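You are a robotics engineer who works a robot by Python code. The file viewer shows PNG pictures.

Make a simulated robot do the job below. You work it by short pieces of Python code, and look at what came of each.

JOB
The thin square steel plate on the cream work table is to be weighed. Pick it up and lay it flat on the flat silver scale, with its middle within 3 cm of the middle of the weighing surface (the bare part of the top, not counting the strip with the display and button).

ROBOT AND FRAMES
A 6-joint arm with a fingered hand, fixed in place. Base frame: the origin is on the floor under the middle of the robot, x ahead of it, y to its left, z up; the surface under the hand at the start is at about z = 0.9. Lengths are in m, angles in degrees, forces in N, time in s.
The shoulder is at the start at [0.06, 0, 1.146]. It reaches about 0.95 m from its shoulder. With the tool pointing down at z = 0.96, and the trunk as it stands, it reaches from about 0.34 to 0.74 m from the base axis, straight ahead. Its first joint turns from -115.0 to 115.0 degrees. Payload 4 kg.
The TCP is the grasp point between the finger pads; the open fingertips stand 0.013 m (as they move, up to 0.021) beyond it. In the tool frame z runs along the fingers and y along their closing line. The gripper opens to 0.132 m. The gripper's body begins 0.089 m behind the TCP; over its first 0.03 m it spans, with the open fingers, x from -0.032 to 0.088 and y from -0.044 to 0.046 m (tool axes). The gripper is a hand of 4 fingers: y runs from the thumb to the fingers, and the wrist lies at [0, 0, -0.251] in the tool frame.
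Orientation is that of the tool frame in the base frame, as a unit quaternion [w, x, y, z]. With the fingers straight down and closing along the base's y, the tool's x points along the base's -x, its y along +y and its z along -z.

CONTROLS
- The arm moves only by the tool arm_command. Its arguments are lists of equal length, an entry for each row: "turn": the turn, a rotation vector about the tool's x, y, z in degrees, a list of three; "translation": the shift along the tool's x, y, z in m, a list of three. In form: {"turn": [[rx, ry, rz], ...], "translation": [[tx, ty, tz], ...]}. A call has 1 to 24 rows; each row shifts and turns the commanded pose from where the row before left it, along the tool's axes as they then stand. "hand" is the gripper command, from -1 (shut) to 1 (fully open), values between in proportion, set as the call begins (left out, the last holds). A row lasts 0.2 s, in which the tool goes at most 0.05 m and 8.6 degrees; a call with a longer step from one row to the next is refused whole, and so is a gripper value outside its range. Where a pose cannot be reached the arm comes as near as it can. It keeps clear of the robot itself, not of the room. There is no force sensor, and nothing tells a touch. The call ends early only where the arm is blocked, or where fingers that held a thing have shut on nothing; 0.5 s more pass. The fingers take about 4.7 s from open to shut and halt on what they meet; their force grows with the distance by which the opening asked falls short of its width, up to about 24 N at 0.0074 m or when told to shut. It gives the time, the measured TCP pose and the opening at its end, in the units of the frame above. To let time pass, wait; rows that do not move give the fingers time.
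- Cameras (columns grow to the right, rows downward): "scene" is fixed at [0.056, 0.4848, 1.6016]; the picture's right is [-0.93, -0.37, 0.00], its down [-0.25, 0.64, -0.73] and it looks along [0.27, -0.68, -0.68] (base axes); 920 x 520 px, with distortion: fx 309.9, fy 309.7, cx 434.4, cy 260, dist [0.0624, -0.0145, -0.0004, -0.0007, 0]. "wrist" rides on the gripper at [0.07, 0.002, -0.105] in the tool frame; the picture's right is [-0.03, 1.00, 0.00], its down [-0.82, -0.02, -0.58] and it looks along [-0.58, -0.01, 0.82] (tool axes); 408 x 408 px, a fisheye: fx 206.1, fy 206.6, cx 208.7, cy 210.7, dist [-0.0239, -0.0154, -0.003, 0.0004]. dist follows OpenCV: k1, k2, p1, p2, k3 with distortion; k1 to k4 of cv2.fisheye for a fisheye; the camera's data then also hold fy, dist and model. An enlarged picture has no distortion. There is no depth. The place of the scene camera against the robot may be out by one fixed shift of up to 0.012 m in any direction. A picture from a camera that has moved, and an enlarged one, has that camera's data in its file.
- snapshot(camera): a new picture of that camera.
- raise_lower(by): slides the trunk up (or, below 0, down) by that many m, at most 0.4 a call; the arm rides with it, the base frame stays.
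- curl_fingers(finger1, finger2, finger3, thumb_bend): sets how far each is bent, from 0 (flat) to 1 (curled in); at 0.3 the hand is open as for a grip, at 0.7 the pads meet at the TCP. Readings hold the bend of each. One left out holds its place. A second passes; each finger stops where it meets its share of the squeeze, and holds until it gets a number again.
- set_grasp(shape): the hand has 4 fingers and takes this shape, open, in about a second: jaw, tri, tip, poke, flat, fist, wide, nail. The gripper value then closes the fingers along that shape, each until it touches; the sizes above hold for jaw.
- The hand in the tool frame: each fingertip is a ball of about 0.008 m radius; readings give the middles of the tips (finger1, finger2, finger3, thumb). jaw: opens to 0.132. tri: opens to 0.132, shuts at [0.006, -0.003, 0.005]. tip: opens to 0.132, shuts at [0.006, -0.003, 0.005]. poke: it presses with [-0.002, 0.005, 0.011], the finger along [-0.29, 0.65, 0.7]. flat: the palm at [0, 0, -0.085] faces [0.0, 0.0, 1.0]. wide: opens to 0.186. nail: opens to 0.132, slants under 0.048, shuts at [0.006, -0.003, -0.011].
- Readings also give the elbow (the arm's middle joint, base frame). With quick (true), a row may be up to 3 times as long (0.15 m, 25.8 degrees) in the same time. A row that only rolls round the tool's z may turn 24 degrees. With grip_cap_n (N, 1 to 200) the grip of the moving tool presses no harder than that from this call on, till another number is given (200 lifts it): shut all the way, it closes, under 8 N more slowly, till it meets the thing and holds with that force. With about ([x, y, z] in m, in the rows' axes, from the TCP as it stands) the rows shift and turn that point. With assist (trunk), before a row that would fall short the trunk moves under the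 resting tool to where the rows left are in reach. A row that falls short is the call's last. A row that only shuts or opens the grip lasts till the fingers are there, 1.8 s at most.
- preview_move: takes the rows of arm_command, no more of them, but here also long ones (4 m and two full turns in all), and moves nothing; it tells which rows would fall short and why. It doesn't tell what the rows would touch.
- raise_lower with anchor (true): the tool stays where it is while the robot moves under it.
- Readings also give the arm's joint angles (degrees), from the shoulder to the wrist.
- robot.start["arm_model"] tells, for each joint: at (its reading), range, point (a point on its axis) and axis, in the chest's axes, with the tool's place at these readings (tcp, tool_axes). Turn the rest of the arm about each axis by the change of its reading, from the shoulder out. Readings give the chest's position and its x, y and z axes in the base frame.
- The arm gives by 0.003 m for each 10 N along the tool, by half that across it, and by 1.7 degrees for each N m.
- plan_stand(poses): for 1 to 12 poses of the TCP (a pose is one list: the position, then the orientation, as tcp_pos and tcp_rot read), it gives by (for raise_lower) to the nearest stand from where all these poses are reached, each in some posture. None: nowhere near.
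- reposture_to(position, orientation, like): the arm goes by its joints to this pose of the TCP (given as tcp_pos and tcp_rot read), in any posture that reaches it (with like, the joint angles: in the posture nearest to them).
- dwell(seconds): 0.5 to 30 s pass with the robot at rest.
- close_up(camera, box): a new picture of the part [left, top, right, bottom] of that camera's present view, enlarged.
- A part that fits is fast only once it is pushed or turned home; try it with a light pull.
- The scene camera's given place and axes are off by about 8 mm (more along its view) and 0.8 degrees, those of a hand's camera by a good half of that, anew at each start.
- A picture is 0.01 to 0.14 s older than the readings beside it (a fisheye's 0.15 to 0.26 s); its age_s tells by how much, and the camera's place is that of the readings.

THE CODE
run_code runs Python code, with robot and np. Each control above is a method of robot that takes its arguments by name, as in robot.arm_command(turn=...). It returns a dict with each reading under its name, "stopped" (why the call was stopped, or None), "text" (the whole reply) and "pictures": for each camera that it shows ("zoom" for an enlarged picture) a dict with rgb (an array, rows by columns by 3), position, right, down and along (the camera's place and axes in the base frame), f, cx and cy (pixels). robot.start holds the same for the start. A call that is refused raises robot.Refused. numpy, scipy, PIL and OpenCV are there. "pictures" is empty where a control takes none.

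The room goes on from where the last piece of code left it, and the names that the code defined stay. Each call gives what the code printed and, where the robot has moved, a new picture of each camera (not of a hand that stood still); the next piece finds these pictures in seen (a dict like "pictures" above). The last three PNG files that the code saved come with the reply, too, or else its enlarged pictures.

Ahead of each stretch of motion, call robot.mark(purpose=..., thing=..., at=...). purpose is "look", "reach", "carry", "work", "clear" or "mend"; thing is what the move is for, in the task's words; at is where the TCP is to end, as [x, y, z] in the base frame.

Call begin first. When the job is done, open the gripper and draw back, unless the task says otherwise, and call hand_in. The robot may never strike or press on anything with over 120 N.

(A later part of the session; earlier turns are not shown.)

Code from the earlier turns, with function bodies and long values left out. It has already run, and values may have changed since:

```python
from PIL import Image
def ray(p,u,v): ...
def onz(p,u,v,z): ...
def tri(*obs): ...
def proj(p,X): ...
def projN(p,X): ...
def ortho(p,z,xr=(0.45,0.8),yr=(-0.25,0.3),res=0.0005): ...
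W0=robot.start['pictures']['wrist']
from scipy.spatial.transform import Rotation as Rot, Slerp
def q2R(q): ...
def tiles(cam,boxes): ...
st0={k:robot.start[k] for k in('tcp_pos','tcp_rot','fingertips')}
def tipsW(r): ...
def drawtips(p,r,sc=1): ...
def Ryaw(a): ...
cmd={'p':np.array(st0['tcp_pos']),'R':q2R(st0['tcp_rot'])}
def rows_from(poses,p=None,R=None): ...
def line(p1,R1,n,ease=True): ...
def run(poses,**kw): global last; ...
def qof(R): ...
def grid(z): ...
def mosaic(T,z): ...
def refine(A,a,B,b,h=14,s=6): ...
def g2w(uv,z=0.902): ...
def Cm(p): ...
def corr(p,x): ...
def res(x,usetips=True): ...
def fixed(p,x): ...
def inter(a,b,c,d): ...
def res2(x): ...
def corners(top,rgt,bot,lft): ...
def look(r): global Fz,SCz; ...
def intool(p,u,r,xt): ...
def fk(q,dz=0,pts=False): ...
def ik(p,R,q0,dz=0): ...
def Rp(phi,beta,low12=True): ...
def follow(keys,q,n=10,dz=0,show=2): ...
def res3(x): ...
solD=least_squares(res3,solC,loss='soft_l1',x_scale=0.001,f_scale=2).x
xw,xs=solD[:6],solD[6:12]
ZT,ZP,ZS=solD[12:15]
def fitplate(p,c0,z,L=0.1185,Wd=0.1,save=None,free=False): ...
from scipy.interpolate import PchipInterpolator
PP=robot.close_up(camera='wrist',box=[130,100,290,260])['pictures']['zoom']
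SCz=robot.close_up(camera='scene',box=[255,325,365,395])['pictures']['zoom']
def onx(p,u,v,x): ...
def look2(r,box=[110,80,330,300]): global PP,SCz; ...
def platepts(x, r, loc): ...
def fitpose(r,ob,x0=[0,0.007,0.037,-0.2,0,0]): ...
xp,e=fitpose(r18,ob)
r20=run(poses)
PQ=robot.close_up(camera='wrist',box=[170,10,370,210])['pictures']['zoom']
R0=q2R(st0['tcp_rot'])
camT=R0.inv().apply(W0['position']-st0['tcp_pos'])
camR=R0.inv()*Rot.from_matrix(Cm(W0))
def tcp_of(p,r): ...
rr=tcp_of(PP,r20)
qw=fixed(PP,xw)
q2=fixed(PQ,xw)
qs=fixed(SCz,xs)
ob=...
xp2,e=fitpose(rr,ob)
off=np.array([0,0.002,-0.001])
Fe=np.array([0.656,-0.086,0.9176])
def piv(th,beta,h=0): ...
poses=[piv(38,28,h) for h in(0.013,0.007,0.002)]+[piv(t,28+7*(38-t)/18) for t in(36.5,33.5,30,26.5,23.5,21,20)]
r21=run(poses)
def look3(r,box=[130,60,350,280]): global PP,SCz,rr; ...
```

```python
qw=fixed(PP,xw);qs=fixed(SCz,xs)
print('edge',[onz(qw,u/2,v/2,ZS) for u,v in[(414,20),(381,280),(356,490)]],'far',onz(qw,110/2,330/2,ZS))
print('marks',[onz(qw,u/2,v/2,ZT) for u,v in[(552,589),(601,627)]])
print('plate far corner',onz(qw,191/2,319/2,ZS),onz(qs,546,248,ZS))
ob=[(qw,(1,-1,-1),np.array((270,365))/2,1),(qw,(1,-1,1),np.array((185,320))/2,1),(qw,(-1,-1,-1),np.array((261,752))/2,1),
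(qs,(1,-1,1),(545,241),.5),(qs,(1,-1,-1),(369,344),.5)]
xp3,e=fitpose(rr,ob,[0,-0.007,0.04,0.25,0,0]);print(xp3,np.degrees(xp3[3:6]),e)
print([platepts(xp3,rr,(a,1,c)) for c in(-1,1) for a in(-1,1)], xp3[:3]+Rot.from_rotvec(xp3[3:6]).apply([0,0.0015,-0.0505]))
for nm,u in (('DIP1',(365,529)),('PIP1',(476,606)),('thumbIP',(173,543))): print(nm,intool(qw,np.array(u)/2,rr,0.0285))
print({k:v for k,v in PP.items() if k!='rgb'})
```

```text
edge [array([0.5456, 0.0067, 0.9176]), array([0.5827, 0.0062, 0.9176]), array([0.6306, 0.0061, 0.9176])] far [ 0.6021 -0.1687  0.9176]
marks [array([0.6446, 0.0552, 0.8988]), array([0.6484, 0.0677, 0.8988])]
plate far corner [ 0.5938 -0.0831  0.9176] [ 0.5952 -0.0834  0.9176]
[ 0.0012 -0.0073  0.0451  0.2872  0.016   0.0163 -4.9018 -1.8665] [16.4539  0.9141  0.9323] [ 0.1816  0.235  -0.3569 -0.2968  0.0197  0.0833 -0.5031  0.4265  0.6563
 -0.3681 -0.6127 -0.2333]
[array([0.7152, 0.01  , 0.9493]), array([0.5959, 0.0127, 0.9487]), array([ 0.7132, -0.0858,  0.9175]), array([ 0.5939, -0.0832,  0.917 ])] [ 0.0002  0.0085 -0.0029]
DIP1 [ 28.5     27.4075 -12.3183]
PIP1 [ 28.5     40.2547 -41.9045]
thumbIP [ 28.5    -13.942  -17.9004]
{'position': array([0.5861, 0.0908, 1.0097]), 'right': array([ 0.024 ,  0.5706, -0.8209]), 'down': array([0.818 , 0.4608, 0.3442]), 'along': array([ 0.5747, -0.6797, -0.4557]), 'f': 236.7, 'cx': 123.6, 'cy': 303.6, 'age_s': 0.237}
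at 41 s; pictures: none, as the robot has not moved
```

```python
camT=np.array([0.07,0.002,-0.105])
off=np.array([0,0.002,-0.0025]);Fy=-0.0845
def ball_pose(B,w,beta):
    R=Rp(-90,beta);return (np.array([0.656,B[0],B[1]])-R.apply([0,0.008+w/2,0.005])-off,R)
def ballpos(th,sg):
    t=np.radians(th);s=np.radians(sg);N=np.array([Fy+0.101*np.cos(t),0.9176+0.101*np.sin(t)])
    a=max(s,t);e=0.006+0.008*max(0,t-s)
    return N-e*np.array([np.cos(a),np.sin(a)])-0.0075*np.array([-np.sin(a),np.cos(a)])
poses=[]
for i in range(0,25):
    k=i/24;w=min(0.132,0.028*0.2*i);beta=35+13*k;sg=beta-np.interp(w,[0,.04,.08,.116,.132],[42,33,21,7,0]);th=19-12.5*k
    poses.append(ball_pose(ballpos(th,sg),w,beta))
    if i%4==0: print(i,ballpos(th,sg),poses[-1][0])
print(cmd['p']);d0=cmd['p']-poses[0][0]
poses=[(p+d0*max(0,1-i/8),R) for i,(p,R) in enumerate(poses)][1:]
print(np.linalg.norm(rows_from(poses)['translation'],axis=1));print(robot.preview_move(**rows_from(poses))['text'])
```

```text
0 [0.0043 0.9403] [0.656  0.0018 0.9522]
4 [0.0063 0.9374] [ 0.656  -0.0033  0.9582]
8 [0.0083 0.9344] [ 0.656  -0.0091  0.9636]
12 [0.0104 0.931 ] [ 0.656  -0.0154  0.968 ]
16 [0.0127 0.9269] [ 0.656  -0.0221  0.9711]
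20 [0.0151 0.9231] [ 0.656  -0.0293  0.9738]
24 [0.0174 0.9196] [ 0.656  -0.0362  0.9753]
[0.656  0.0002 0.9549]
[0.0016 0.0016 0.0016 0.0016 0.0016 0.0016 0.0016 0.0016 0.002  0.002
 0.0019 0.0018 0.0018 0.0019 0.0018 0.0018 0.0019 0.0019 0.0019 0.002
 0.002  0.002  0.002  0.0013]
every row is in reach
fingertips at the last pose, as now bent (base frame): [[0.638, -0.032, 0.964], [0.674, -0.032, 0.964], [0.674, -0.041, 0.972], [0.637, -0.04, 0.973]]
at 41 s; pictures: scene, wrist
```

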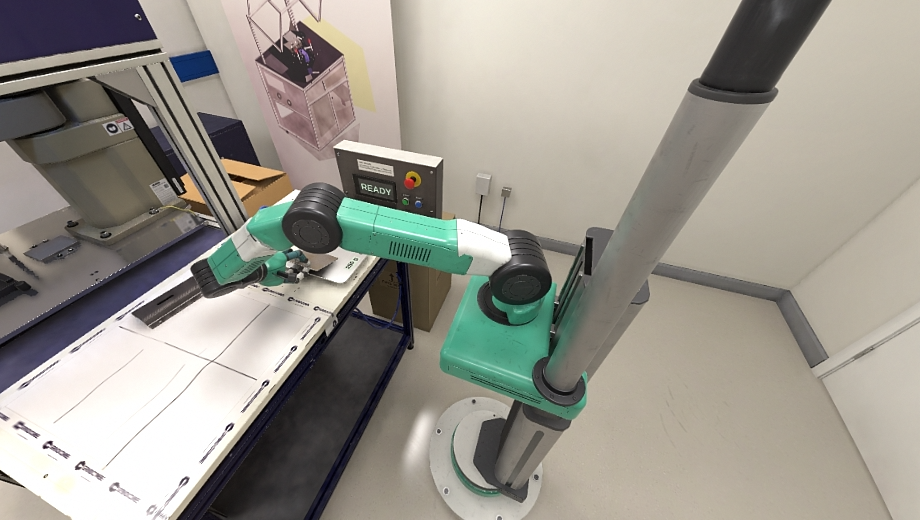

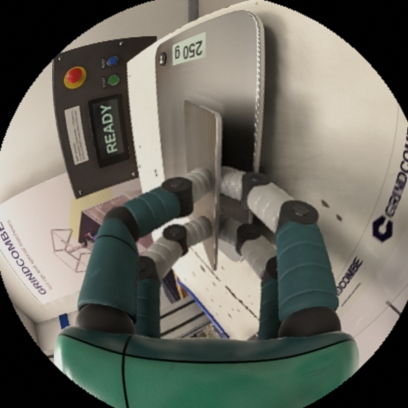

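```python
def slant(w): return np.interp(w,[0,.04,.08,.116,.132],[42,33,21,7,0])
poses=[];n=12
for i in range(n+1):
    k=i/n;w=min(0.066,0.028*0.2*i);beta=35+19*k;th=19-8*k
    poses.append(ball_pose(ballpos(th,beta-slant(w)),w,beta))
print(ballpos(th,beta-slant(w)))
d0=cmd['p']-poses[0][0]
poses=[(p+d0*max(0,1-(i/n)**2),R) for i,(p,R) in enumerate(poses)][1:]
print(np.linalg.norm(rows_from(poses)['translation'],axis=1))
robot.mark(purpose='carry',thing='thin square steel plate',at=poses[-1][0].tolist())
r22=run(poses,hand=0.0);print(tipsW(r22))
```

```text
[0.013  0.9274]
[0.0018 0.0018 0.0017 0.0017 0.0017 0.0018 0.0018 0.0018 0.0018 0.0019
 0.002  0.002 ]
time: 43.7
tcp_pos: [0.6553, -0.0168, 0.9555]
tcp_rot: [-0.001, 0.0, 0.951, -0.309]
width: 0.066
shape: jaw
bend: [0.5, 0.5, 0.5, 0.5]
fingertips: [[0.0187, 0.0409, 0.0061], [-0.018, 0.0403, 0.0055], [-0.0182, -0.0397, 0.0048], [0.0177, -0.0418, 0.0042]]
joint angles: [-12.4, 58.6, 0.0, 69.8, -38.8, 66.3, -56.8]
elbow: [0.4043, 0.0758, 1.3175]
joints allow a turn about the tool's z of: [230.0, -110.0]
trunk travel left (down, up): [-0.853, 0.137]
chest position: [-0.0001, 0.0, 1.1458]
chest axes: [[1.0, 0.0, -0.0001], [0.0, 1.0, -0.0002], [0.0001, 0.0002, 1.0]]
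stopped None err [-0.0007  0.0024 -0.0026] [ 0.0001  0.109  -0.0354]
[[ 0.6366  0.0127  0.9266]
 [ 0.6733  0.0126  0.9273]
 [ 0.6735 -0.0518  0.9749]
 [ 0.6376 -0.0531  0.9767]]
at 44 s; pictures: scene, wrist
```

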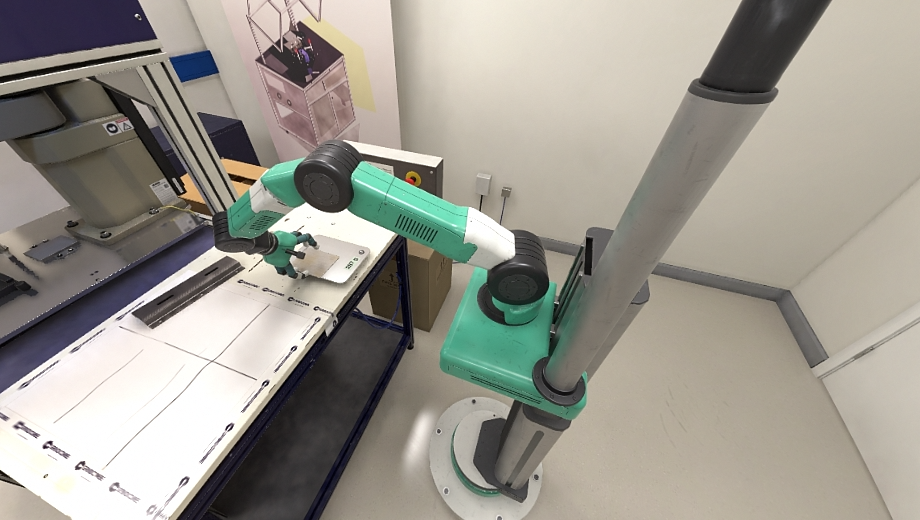

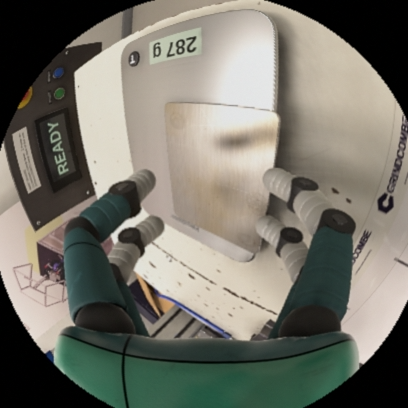

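```python
look3(r22)
```

```text
tcp [ 0.6567 -0.0169  0.9558] err [ 0.0007  0.0023 -0.0022]
[[ 0.638   0.0125  0.9268]
 [ 0.6747  0.0124  0.9276]
 [ 0.6749 -0.0518  0.9753]
 [ 0.639  -0.0532  0.977 ]]
at 44 s; pictures: a.png, c.png
```

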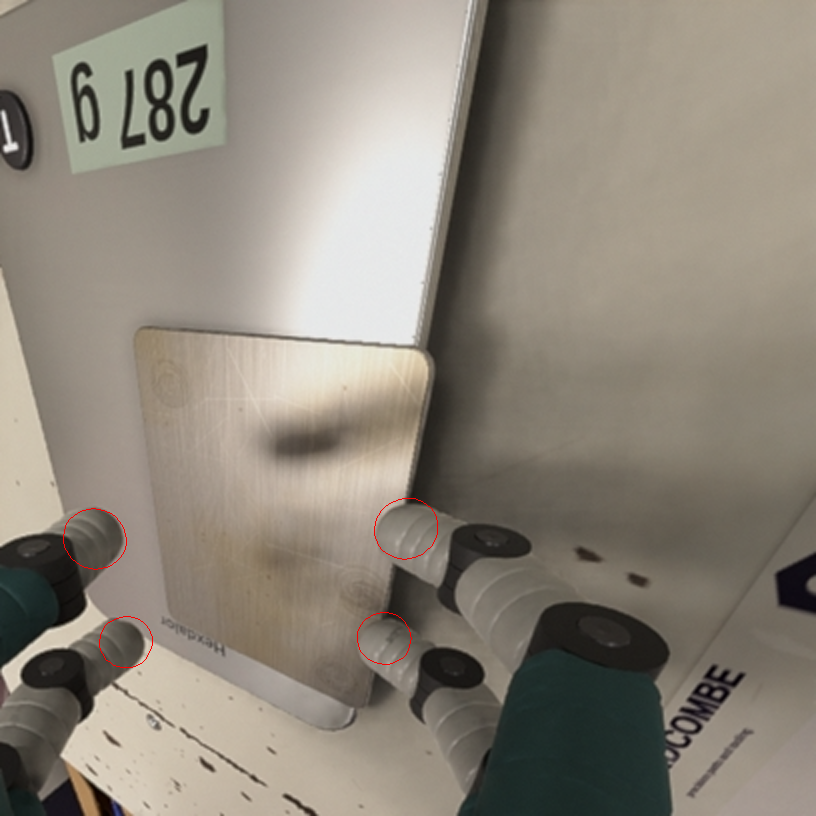

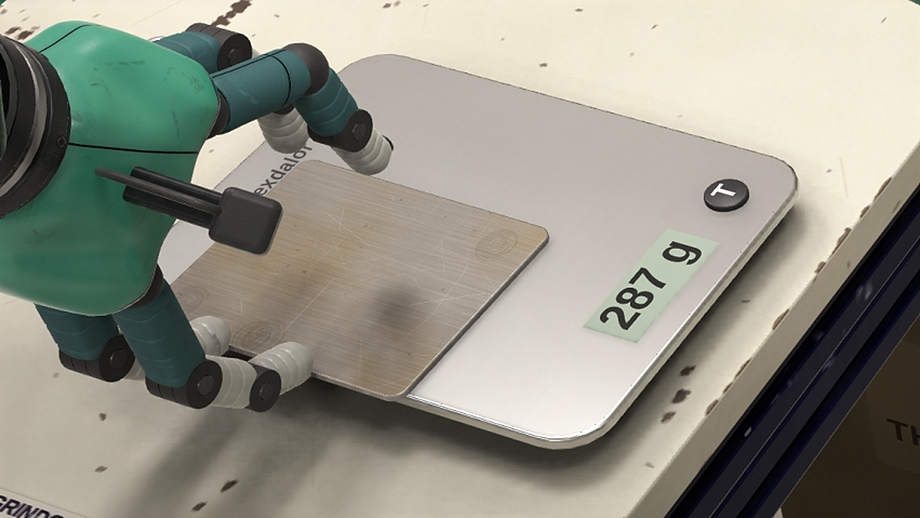

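```python
qw=fixed(PP,xw);qs=fixed(SCz,xs)
print('edge',[onz(qw,u/2,v/2,ZS) for u,v in[(468,20),(421,300),(352,715)]],'far',onz(qw,30/2,380/2,ZS))
Q=np.array([onz(qw,*c,ZS+0.003) for c in corners([(150,328),(415,349)],[(429,375),(367,695)],[(350,705),(175,618)],[(166,605),(135,345)])]);print(Q,Q.mean(0))
Q=np.array([onz(qs,*inter(*a,*b),ZS+0.003) for a,b in [([(320,160),(535,224)],[(546,241),(410,388)]),([(546,241),(410,388)],[(385,396),(315,373)])]]);print(Q)
print('scale in scene',[onz(qs,u,v,ZS) for u,v in [(470,415),(600,107),(700,322),(330,78),(726,197)]])
Fz=tiles('wrist',[[245,150,325,250]])
Image.fromarray(drawtips(fixed(Fz[0],xw),rr,2)).save('a.png')
E=robot.close_up(camera='scene',box=[288,262,328,284])['pictures']['zoom'];Image.fromarray(E['rgb']).save('c.png')
```

```text
edge [array([0.5462, 0.0042, 0.9176]), array([0.5876, 0.0038, 0.9176]), array([0.7249, 0.0028, 0.9176])] far [ 0.6184 -0.1667  0.9176]
[[ 0.5953 -0.091   0.9206]
 [ 0.597   0.0096  0.9206]
 [ 0.7168  0.008   0.9206]
 [ 0.7145 -0.0947  0.9206]] [ 0.6559 -0.042   0.9206]
[[ 0.595  -0.0911  0.9206]
 [ 0.5963  0.0098  0.9206]]
scale in scene [array([0.5697, 0.0043, 0.9176]), array([ 0.6238, -0.1662,  0.9176]), array([ 0.5164, -0.0692,  0.9176]), array([ 0.7418, -0.1409,  0.9176]), array([ 0.5447, -0.1357,  0.9176])]
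at 44 s; pictures: a.png, c.png
```

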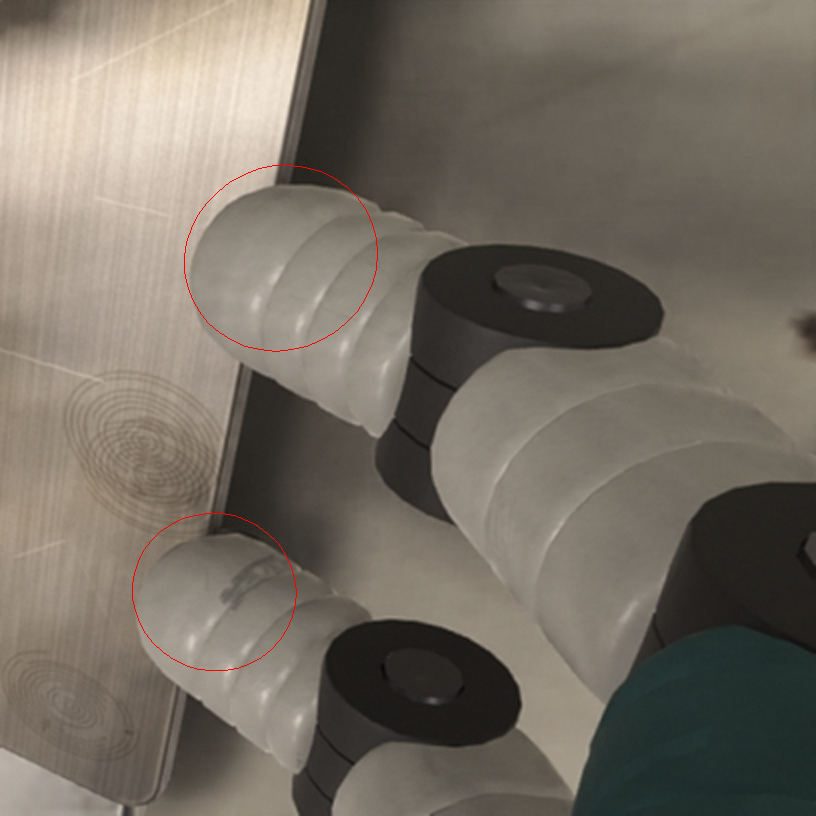

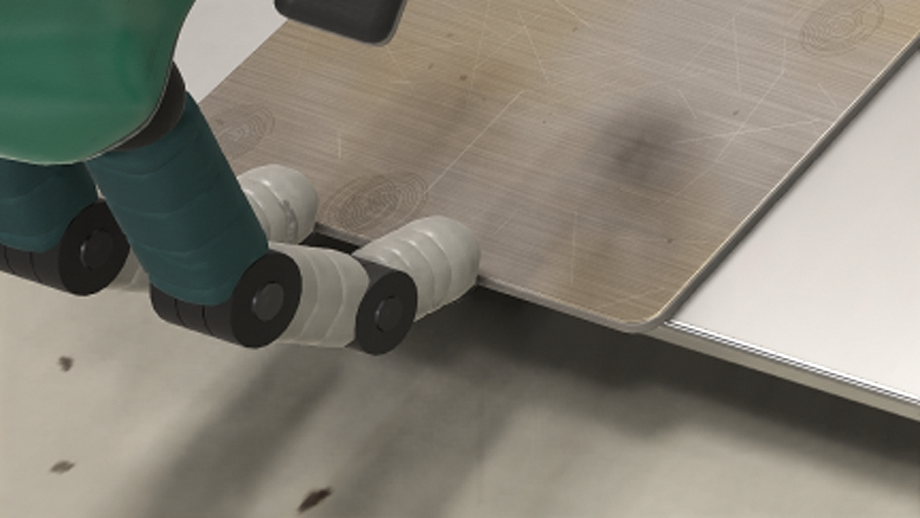

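```python
off=np.array([0,0.0022,-0.0022])
n=16;f=PchipInterpolator([0,2,6,11,13,16],[[0.0128,0.9276],[0.0155,0.931],[0.014,0.940],[0.007,0.938],[0.005,0.934],[0.0048,0.9275]])
poses=[]
for i in range(n+1):
    k=min(1,i/13);poses.append(ball_pose(f(i),min(0.132,0.066+0.028*0.2*i),54+31*(0.5*k+0.5*k*k*(3-2*k))))
print(cmd['p']-poses[0][0]);poses=poses[1:]
print(robot.preview_move(**rows_from(poses))['text'])
robot.mark(purpose='reach',thing='thin square steel plate',at=poses[-1][0].tolist())
r23=run(poses,hand=1.0);print(tipsW(r23))
```

```text
[0.     0.0004 0.0001]
every row is in reach
fingertips at the last pose, as now bent (base frame): [[0.638, -0.029, 0.93], [0.674, -0.029, 0.93], [0.674, -0.109, 0.937], [0.638, -0.111, 0.937]]
time: 47.2
tcp_pos: [0.6544, -0.069, 0.9398]
tcp_rot: [-0.001, 0.0, 0.999, -0.045]
width: 0.1312
shape: jaw
bend: [0.3, 0.3, 0.3, 0.3]
fingertips: [[0.0179, 0.0736, 0.005], [-0.0178, 0.0739, 0.005], [-0.0171, -0.0741, 0.005], [0.0181, -0.0737, 0.0059]]
joint angles: [4.5, 54.1, 0.0, 73.6, -6.5, 52.2, -90.6]
elbow: [0.3964, -0.0275, 1.3445]
joints allow a turn about the tool's z of: [260.0, -80.0]
trunk travel left (down, up): [-0.853, 0.137]
chest position: [-0.0004, -0.0002, 1.1459]
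chest axes: [[1.0, 0.0, 0.0002], [0.0, 1.0, 0.0], [-0.0002, 0.0, 1.0]]
stopped None err [-0.0016  0.0017 -0.0013] [ 0.1583  0.1145 -0.005 ]
[[ 0.6365  0.0039  0.9282]
 [ 0.6722  0.0041  0.9281]
 [ 0.6715 -0.1433  0.9414]
 [ 0.6363 -0.1429  0.9406]]
at 47 s; pictures: scene, wrist
```

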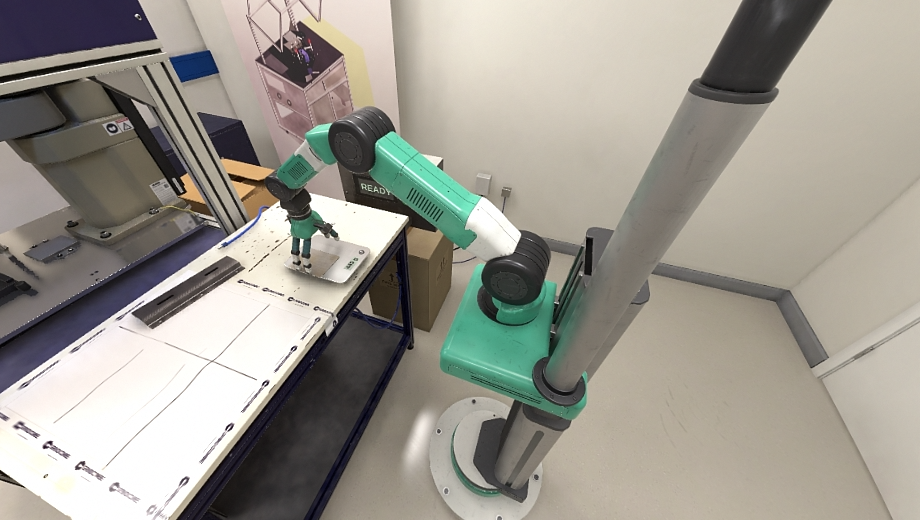

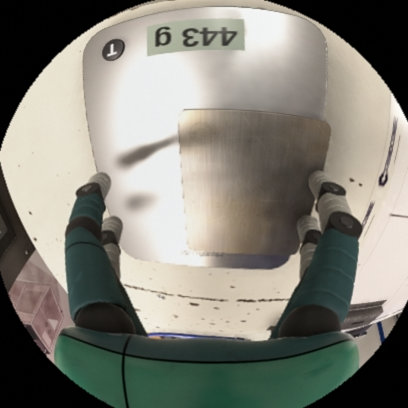

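```python
look3(r23,[130,30,370,280])
E=robot.close_up(camera='scene',box=[288,260,328,282])['pictures']['zoom'];Image.fromarray(E['rgb']).save('b.png')
```

```text
tcp [ 0.6554 -0.0686  0.9391] err [-0.0006  0.0021 -0.0021]
[[ 0.6372  0.0042  0.9274]
 [ 0.6729  0.0046  0.9273]
 [ 0.6726 -0.1428  0.9408]
 [ 0.6374 -0.1426  0.94  ]]
at 47 s; pictures: a.png, c.png, b.png
```

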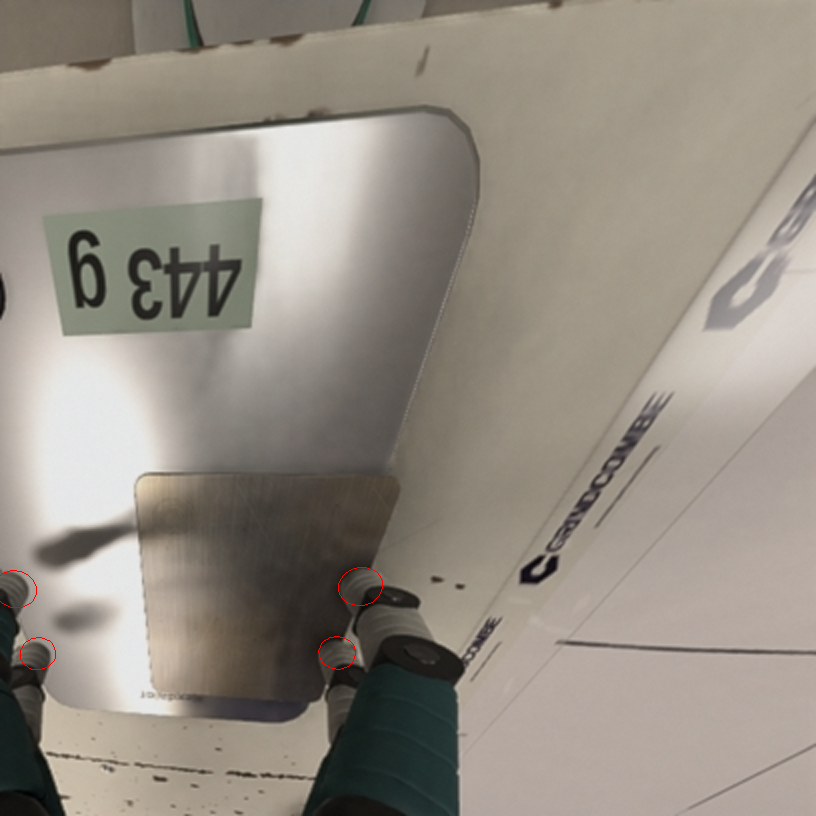

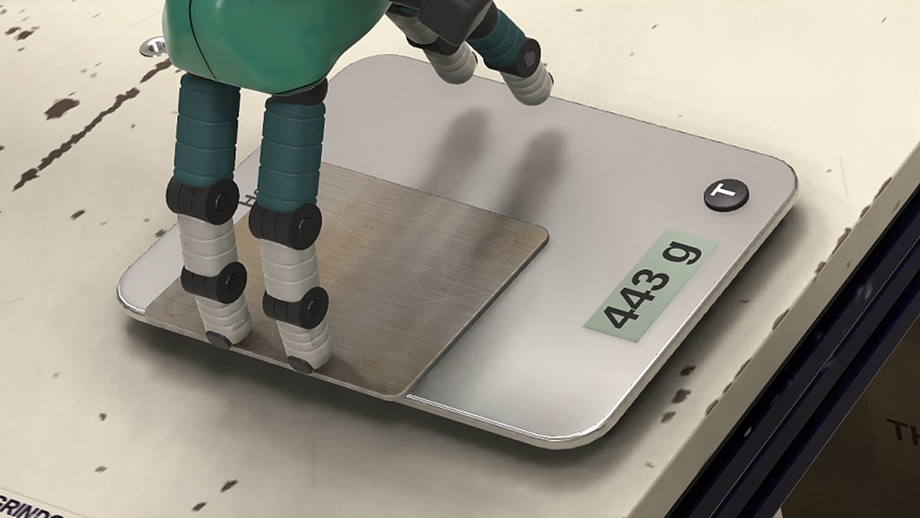

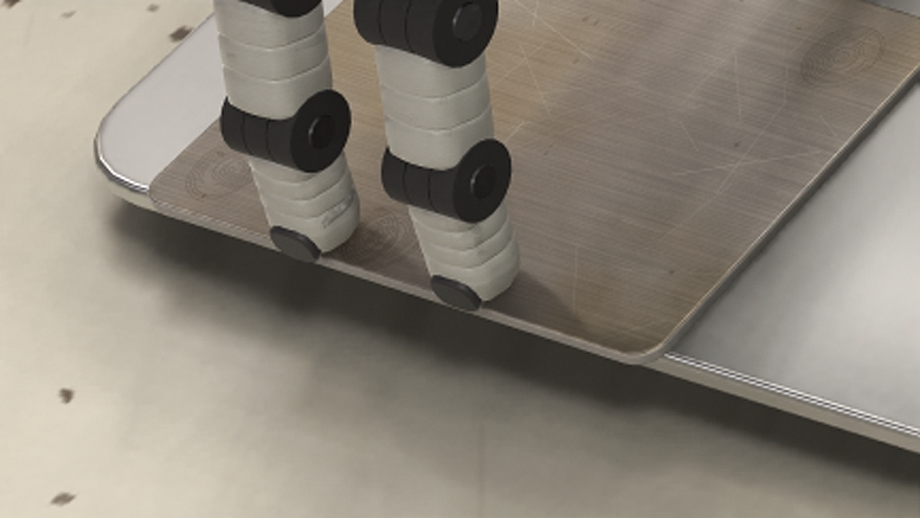

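```python
p0=cmd['p'].copy();s=np.arange(1,9)/8;s=s*s*(3-2*s)
poses=[(p0+[0,-0.042*k,-0.0008],cmd['R']) for k in s]
robot.mark(purpose='work',thing='thin square steel plate',at=poses[-1][0].tolist())
r24=run(poses);print(tipsW(r24))
```

```text
time: 49.2
tcp_pos: [0.6548, -0.112, 0.9385]
tcp_rot: [-0.003, 0.0, 0.999, -0.04]
width: 0.1317
shape: jaw
bend: [0.3, 0.3, 0.3, 0.3]
fingertips: [[0.0179, 0.0736, 0.005], [-0.0178, 0.0739, 0.005], [-0.0171, -0.0741, 0.005], [0.0181, -0.0737, 0.0059]]
joint angles: [8.7, 54.9, 0.0, 72.0, -5.7, 52.7, -95.3]
elbow: [0.3931, -0.0528, 1.338]
joints allow a turn about the tool's z of: [260.0, -70.0]
trunk travel left (down, up): [-0.853, 0.137]
chest position: [-0.0004, 0.0, 1.1458]
chest axes: [[1.0, 0.0, 0.0002], [0.0, 1.0, -0.0002], [-0.0002, 0.0002, 1.0]]
stopped None err [-0.0012  0.0007 -0.0018] [-0.4142  0.3435 -0.015 ]
[[ 0.6369 -0.039   0.9277]
 [ 0.6726 -0.0387  0.9275]
 [ 0.6719 -0.1863  0.9393]
 [ 0.6367 -0.1859  0.9386]]
at 49 s; pictures: scene, wrist
```

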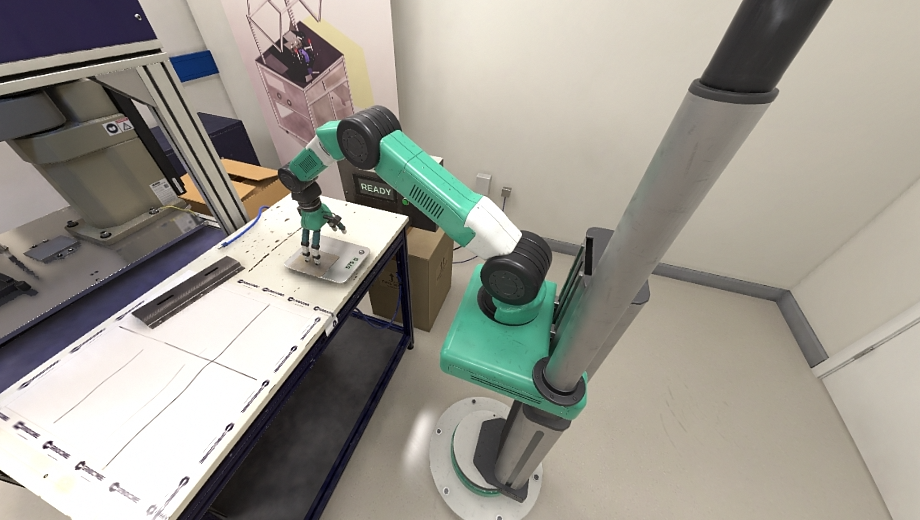

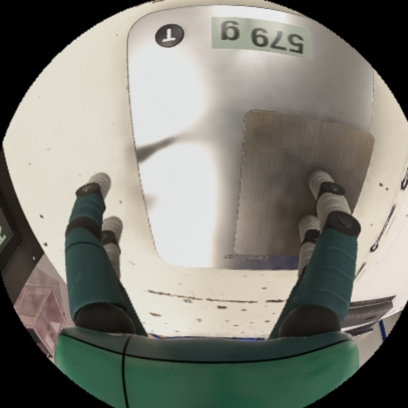

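```python
look3(r24,[110,60,350,290])
```

```text
tcp [ 0.6538 -0.1105  0.9387] err [-0.0022  0.0022 -0.0017]
[[ 0.6358 -0.0376  0.9277]
 [ 0.6715 -0.0372  0.9276]
 [ 0.671  -0.1847  0.9397]
 [ 0.6358 -0.1844  0.9389]]
at 49 s; pictures: a.png, c.png
```

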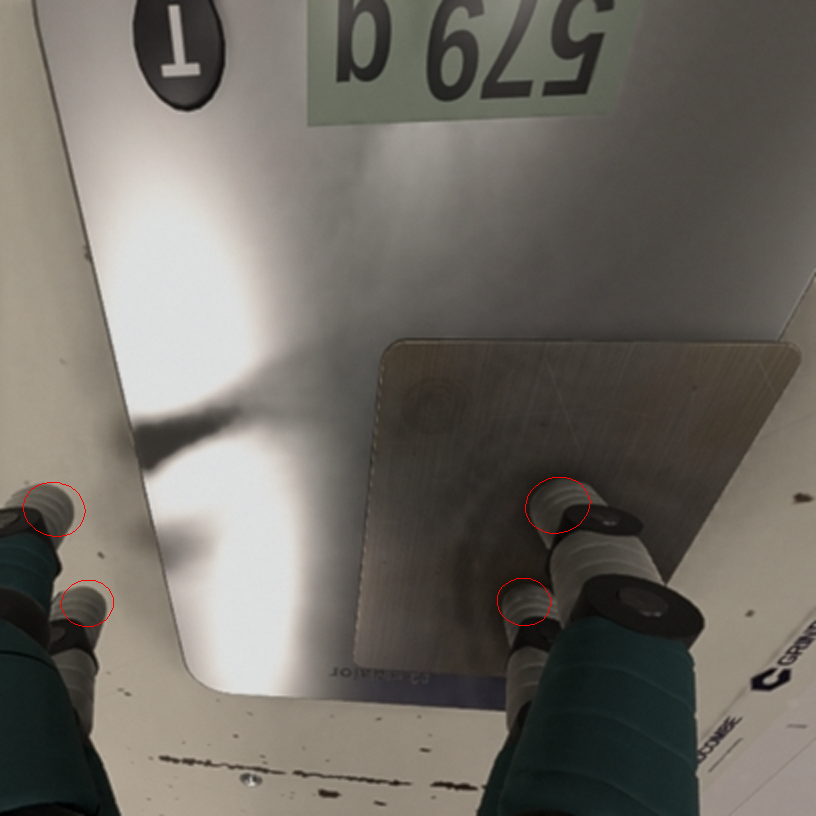

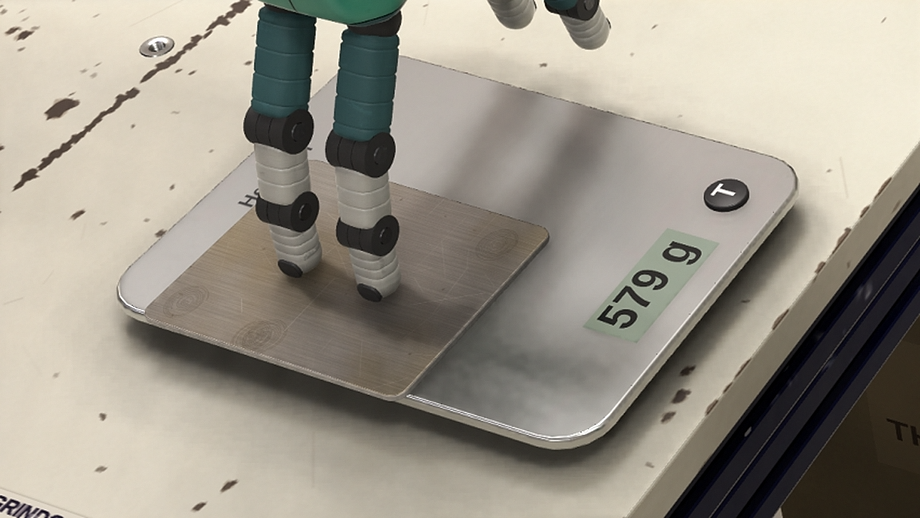

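```python
n=10;f=PchipInterpolator([0,1,4,7,8,10],[[-0.0372,0.9267],[-0.036,0.932],[-0.012,0.940],[0.009,0.937],[0.0105,0.933],[0.0105,0.9262]])
poses=[]
for i in range(n+1):
    k=min(1,i/8);poses.append(ball_pose(f(i),0.132,85-17.5*k*k*(3-2*k)))
print(cmd['p']-poses[0][0]);poses=poses[1:]
robot.mark(purpose='mend',thing='thin square steel plate',at=poses[-1][0].tolist())
r25=run(poses);print(tipsW(r25))
```

```text
[ 0. -0.  0.]
time: 51.7
tcp_pos: [0.6556, -0.0572, 0.9605]
tcp_rot: [-0.001, 0.0, 0.982, -0.191]
width: 0.1315
shape: jaw
bend: [0.3, 0.3, 0.3, 0.3]
fingertips: [[0.0179, 0.0736, 0.005], [-0.0178, 0.0739, 0.005], [-0.0171, -0.0741, 0.005], [0.0181, -0.0737, 0.0059]]
joint angles: [-3.6, 53.8, 0.0, 73.8, -26.5, 56.9, -70.9]
elbow: [0.3965, 0.0234, 1.3446]
joints allow a turn about the tool's z of: [240.0, -100.0]
trunk travel left (down, up): [-0.853, 0.137]
chest position: [-0.0004, -0.0002, 1.1459]
chest axes: [[1.0, 0.0, 0.0002], [0.0, 1.0, 0.0], [-0.0002, 0.0, 1.0]]
stopped None err [-0.0004  0.001  -0.0008] [-0.4867  0.1123 -0.0223]
[[ 0.6377  0.0092  0.9283]
 [ 0.6734  0.0094  0.9281]
 [ 0.6727 -0.1278  0.9836]
 [ 0.6375 -0.1277  0.9827]]
at 52 s; pictures: scene, wrist
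```

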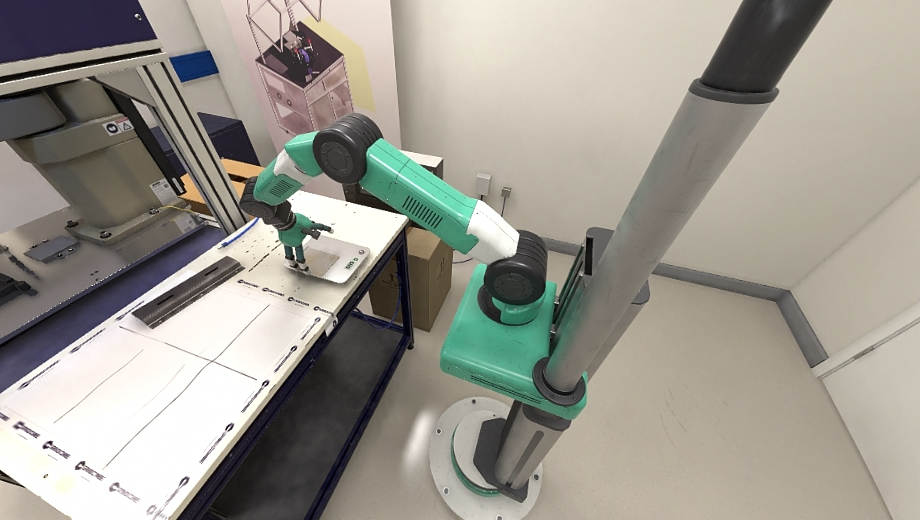

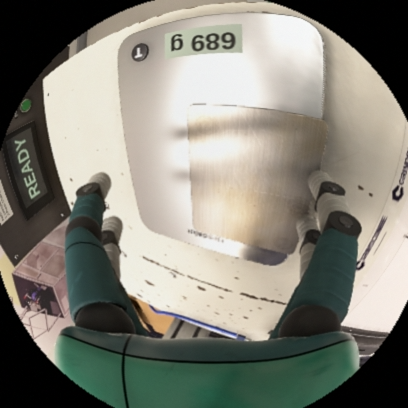

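```python
look3(r25,[260,150,350,250])
E=robot.close_up(camera='scene',box=[288,260,328,282])['pictures']['zoom'];Image.fromarray(E['rgb']).save('b.png')
```

```text
tcp [ 0.6543 -0.0557  0.9597] err [-0.0017  0.0024 -0.0016]
[[ 0.6363  0.0105  0.9274]
 [ 0.672   0.0109  0.9273]
 [ 0.6715 -0.1263  0.983 ]
 [ 0.6363 -0.1263  0.982 ]]
at 52 s; pictures: a.png, c.png, b.png
```

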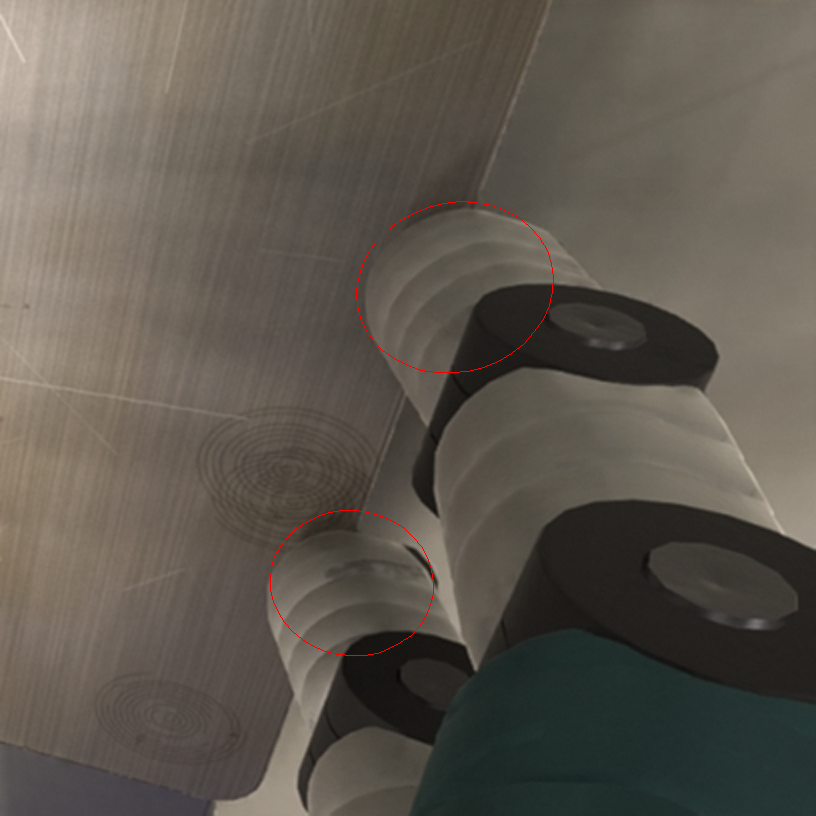

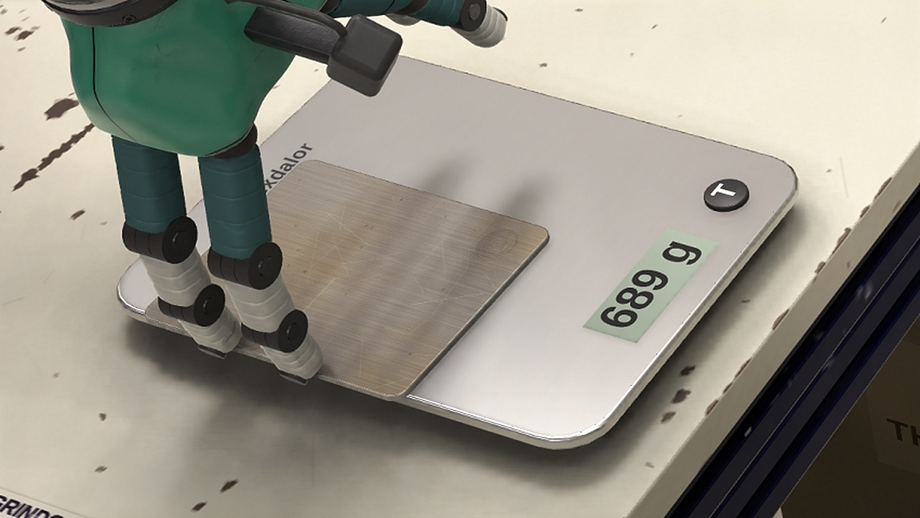

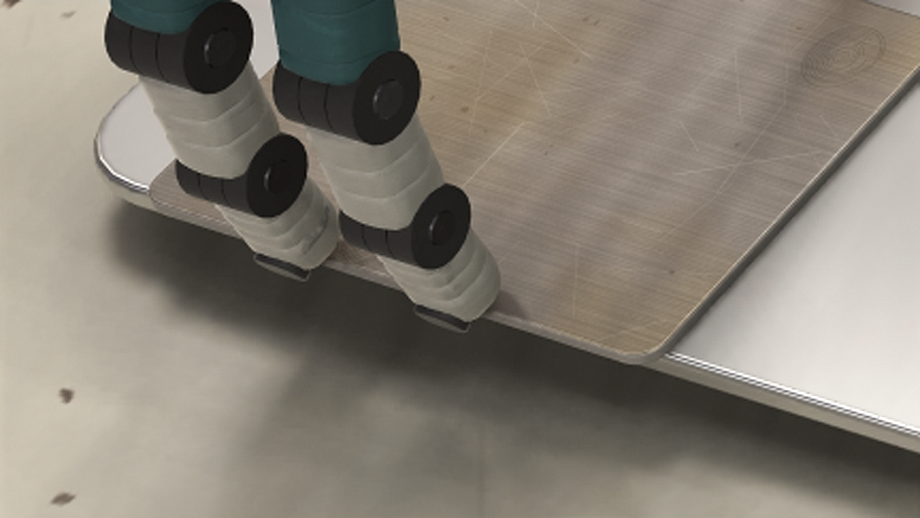

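```python
p0=cmd['p'].copy()
poses=[(p0+[0,-d,0],cmd['R']) for d in (0.003,0.008,0.014,0.019)]
robot.mark(purpose='work',thing='thin square steel plate',at=(p0+[0,-0.043,0]).tolist())
r26=run(poses);print(tipsW(r26))
```

```text
time: 53.0
tcp_pos: [0.6553, -0.0744, 0.9587]
tcp_rot: [-0.001, 0.0, 0.982, -0.188]
width: 0.132
shape: jaw
bend: [0.29, 0.29, 0.3, 0.3]
fingertips: [[0.0183, 0.0753, 0.0046], [-0.0184, 0.0751, 0.005], [-0.0171, -0.0741, 0.005], [0.0181, -0.0737, 0.0059]]
joint angles: [-1.7, 53.7, 0.0, 73.9, -26.4, 56.2, -72.7]
elbow: [0.3958, 0.0103, 1.3445]
joints allow a turn about the tool's z of: [240.0, -100.0]
trunk travel left (down, up): [-0.853, 0.137]
chest position: [-0.0005, 0.0001, 1.1458]
chest axes: [[1.0, 0.0, 0.0003], [0.0, 1.0, -0.0003], [-0.0003, 0.0003, 1.0]]
stopped None err [-0.0007  0.0028 -0.0026] [-0.8242  0.1124 -0.0224]
[[ 0.637  -0.0061  0.9266]
 [ 0.6737 -0.0065  0.9263]
 [ 0.6724 -0.1451  0.9814]
 [ 0.6372 -0.1451  0.9805]]
at 53 s; pictures: scene, wrist
```

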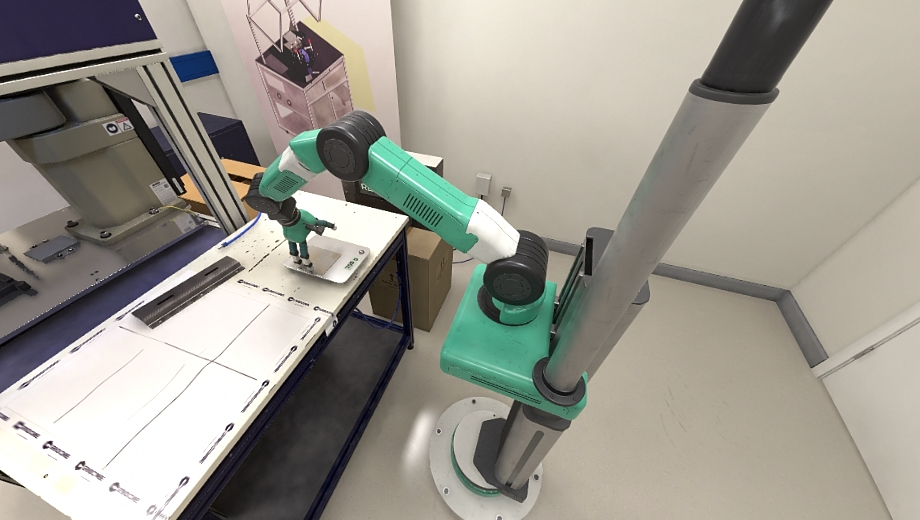

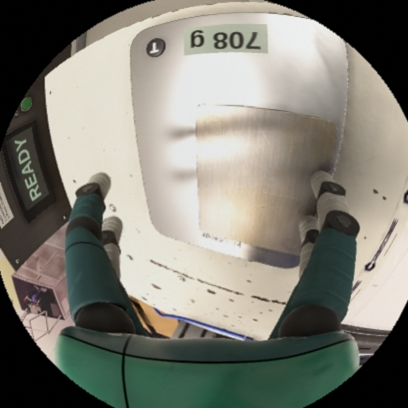

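```python
look3(r26,[110,60,350,290])
```

```text
tcp [ 0.6551 -0.0736  0.959 ] err [-0.0009  0.0035 -0.0023]
[[ 0.6367 -0.0054  0.9269]
 [ 0.6734 -0.0057  0.9265]
 [ 0.6723 -0.1443  0.9818]
 [ 0.6371 -0.1443  0.9809]]
at 53 s; pictures: a.png, c.png
```

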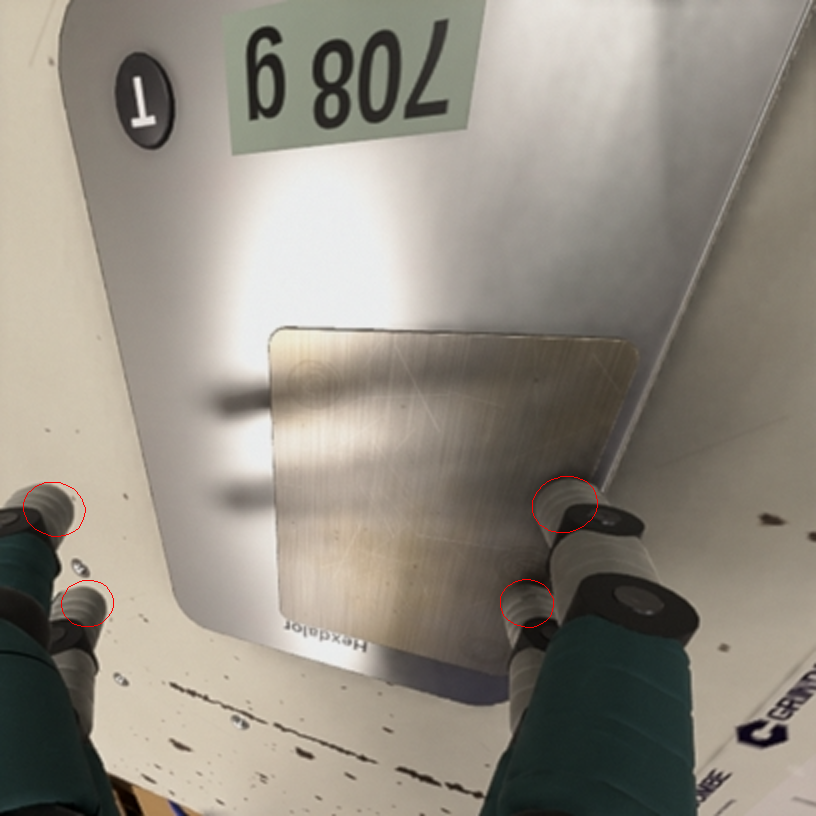

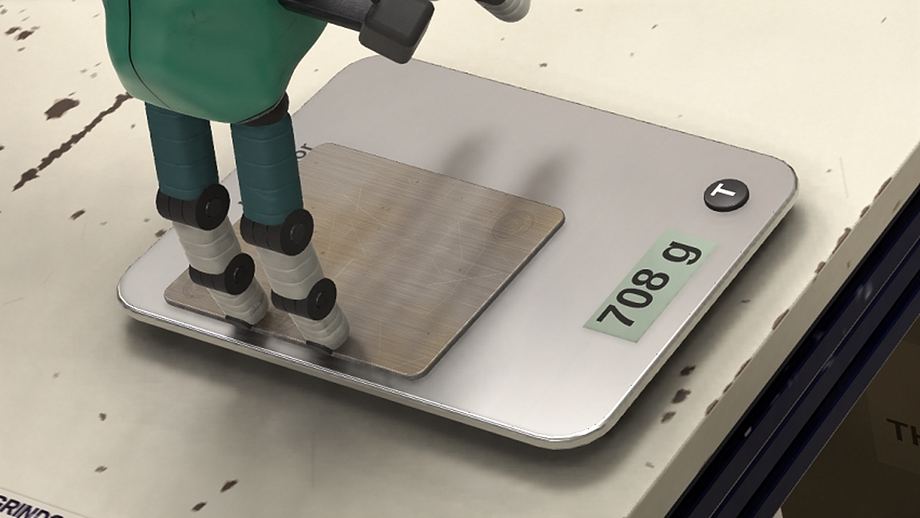

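```python
tgt=cmd['p']+[0,-0.027,0]
robot.mark(purpose='work',thing='thin square steel plate',at=tgt.tolist())
r27=run(line(tgt,cmd['R'],5));look3(r27,[110,60,350,290])
```

```text
time: 54.6
tcp_pos: [0.656, -0.1019, 0.9599]
tcp_rot: [-0.001, -0.001, 0.982, -0.19]
width: 0.1319
shape: jaw
bend: [0.3, 0.3, 0.3, 0.3]
fingertips: [[0.0184, 0.0742, 0.0045], [-0.0185, 0.073, 0.0051], [-0.0171, -0.0741, 0.005], [0.0181, -0.0737, 0.0059]]
joint angles: [0.8, 53.7, 0.0, 73.9, -26.9, 55.3, -74.8]
elbow: [0.3958, -0.0055, 1.3486]
joints allow a turn about the tool's z of: [240.0, -90.0]
trunk travel left (down, up): [-0.853, 0.137]
chest position: [-0.0006, -0.0001, 1.1459]
chest axes: [[1.0, 0.0, 0.0004], [0.0, 1.0, -0.0001], [-0.0004, 0.0001, 1.0]]
stopped None err [ 0.      0.0023 -0.0014] [-0.5991  0.09   -0.1347]
tcp [ 0.6548 -0.1015  0.9607] err [-0.0012  0.0027 -0.0006]
[[ 0.6363 -0.0343  0.9288]
 [ 0.6732 -0.0356  0.9287]
 [ 0.672  -0.1721  0.9837]
 [ 0.6368 -0.1721  0.9827]]
at 55 s; pictures: scene, wrist, a.png, c.png
```

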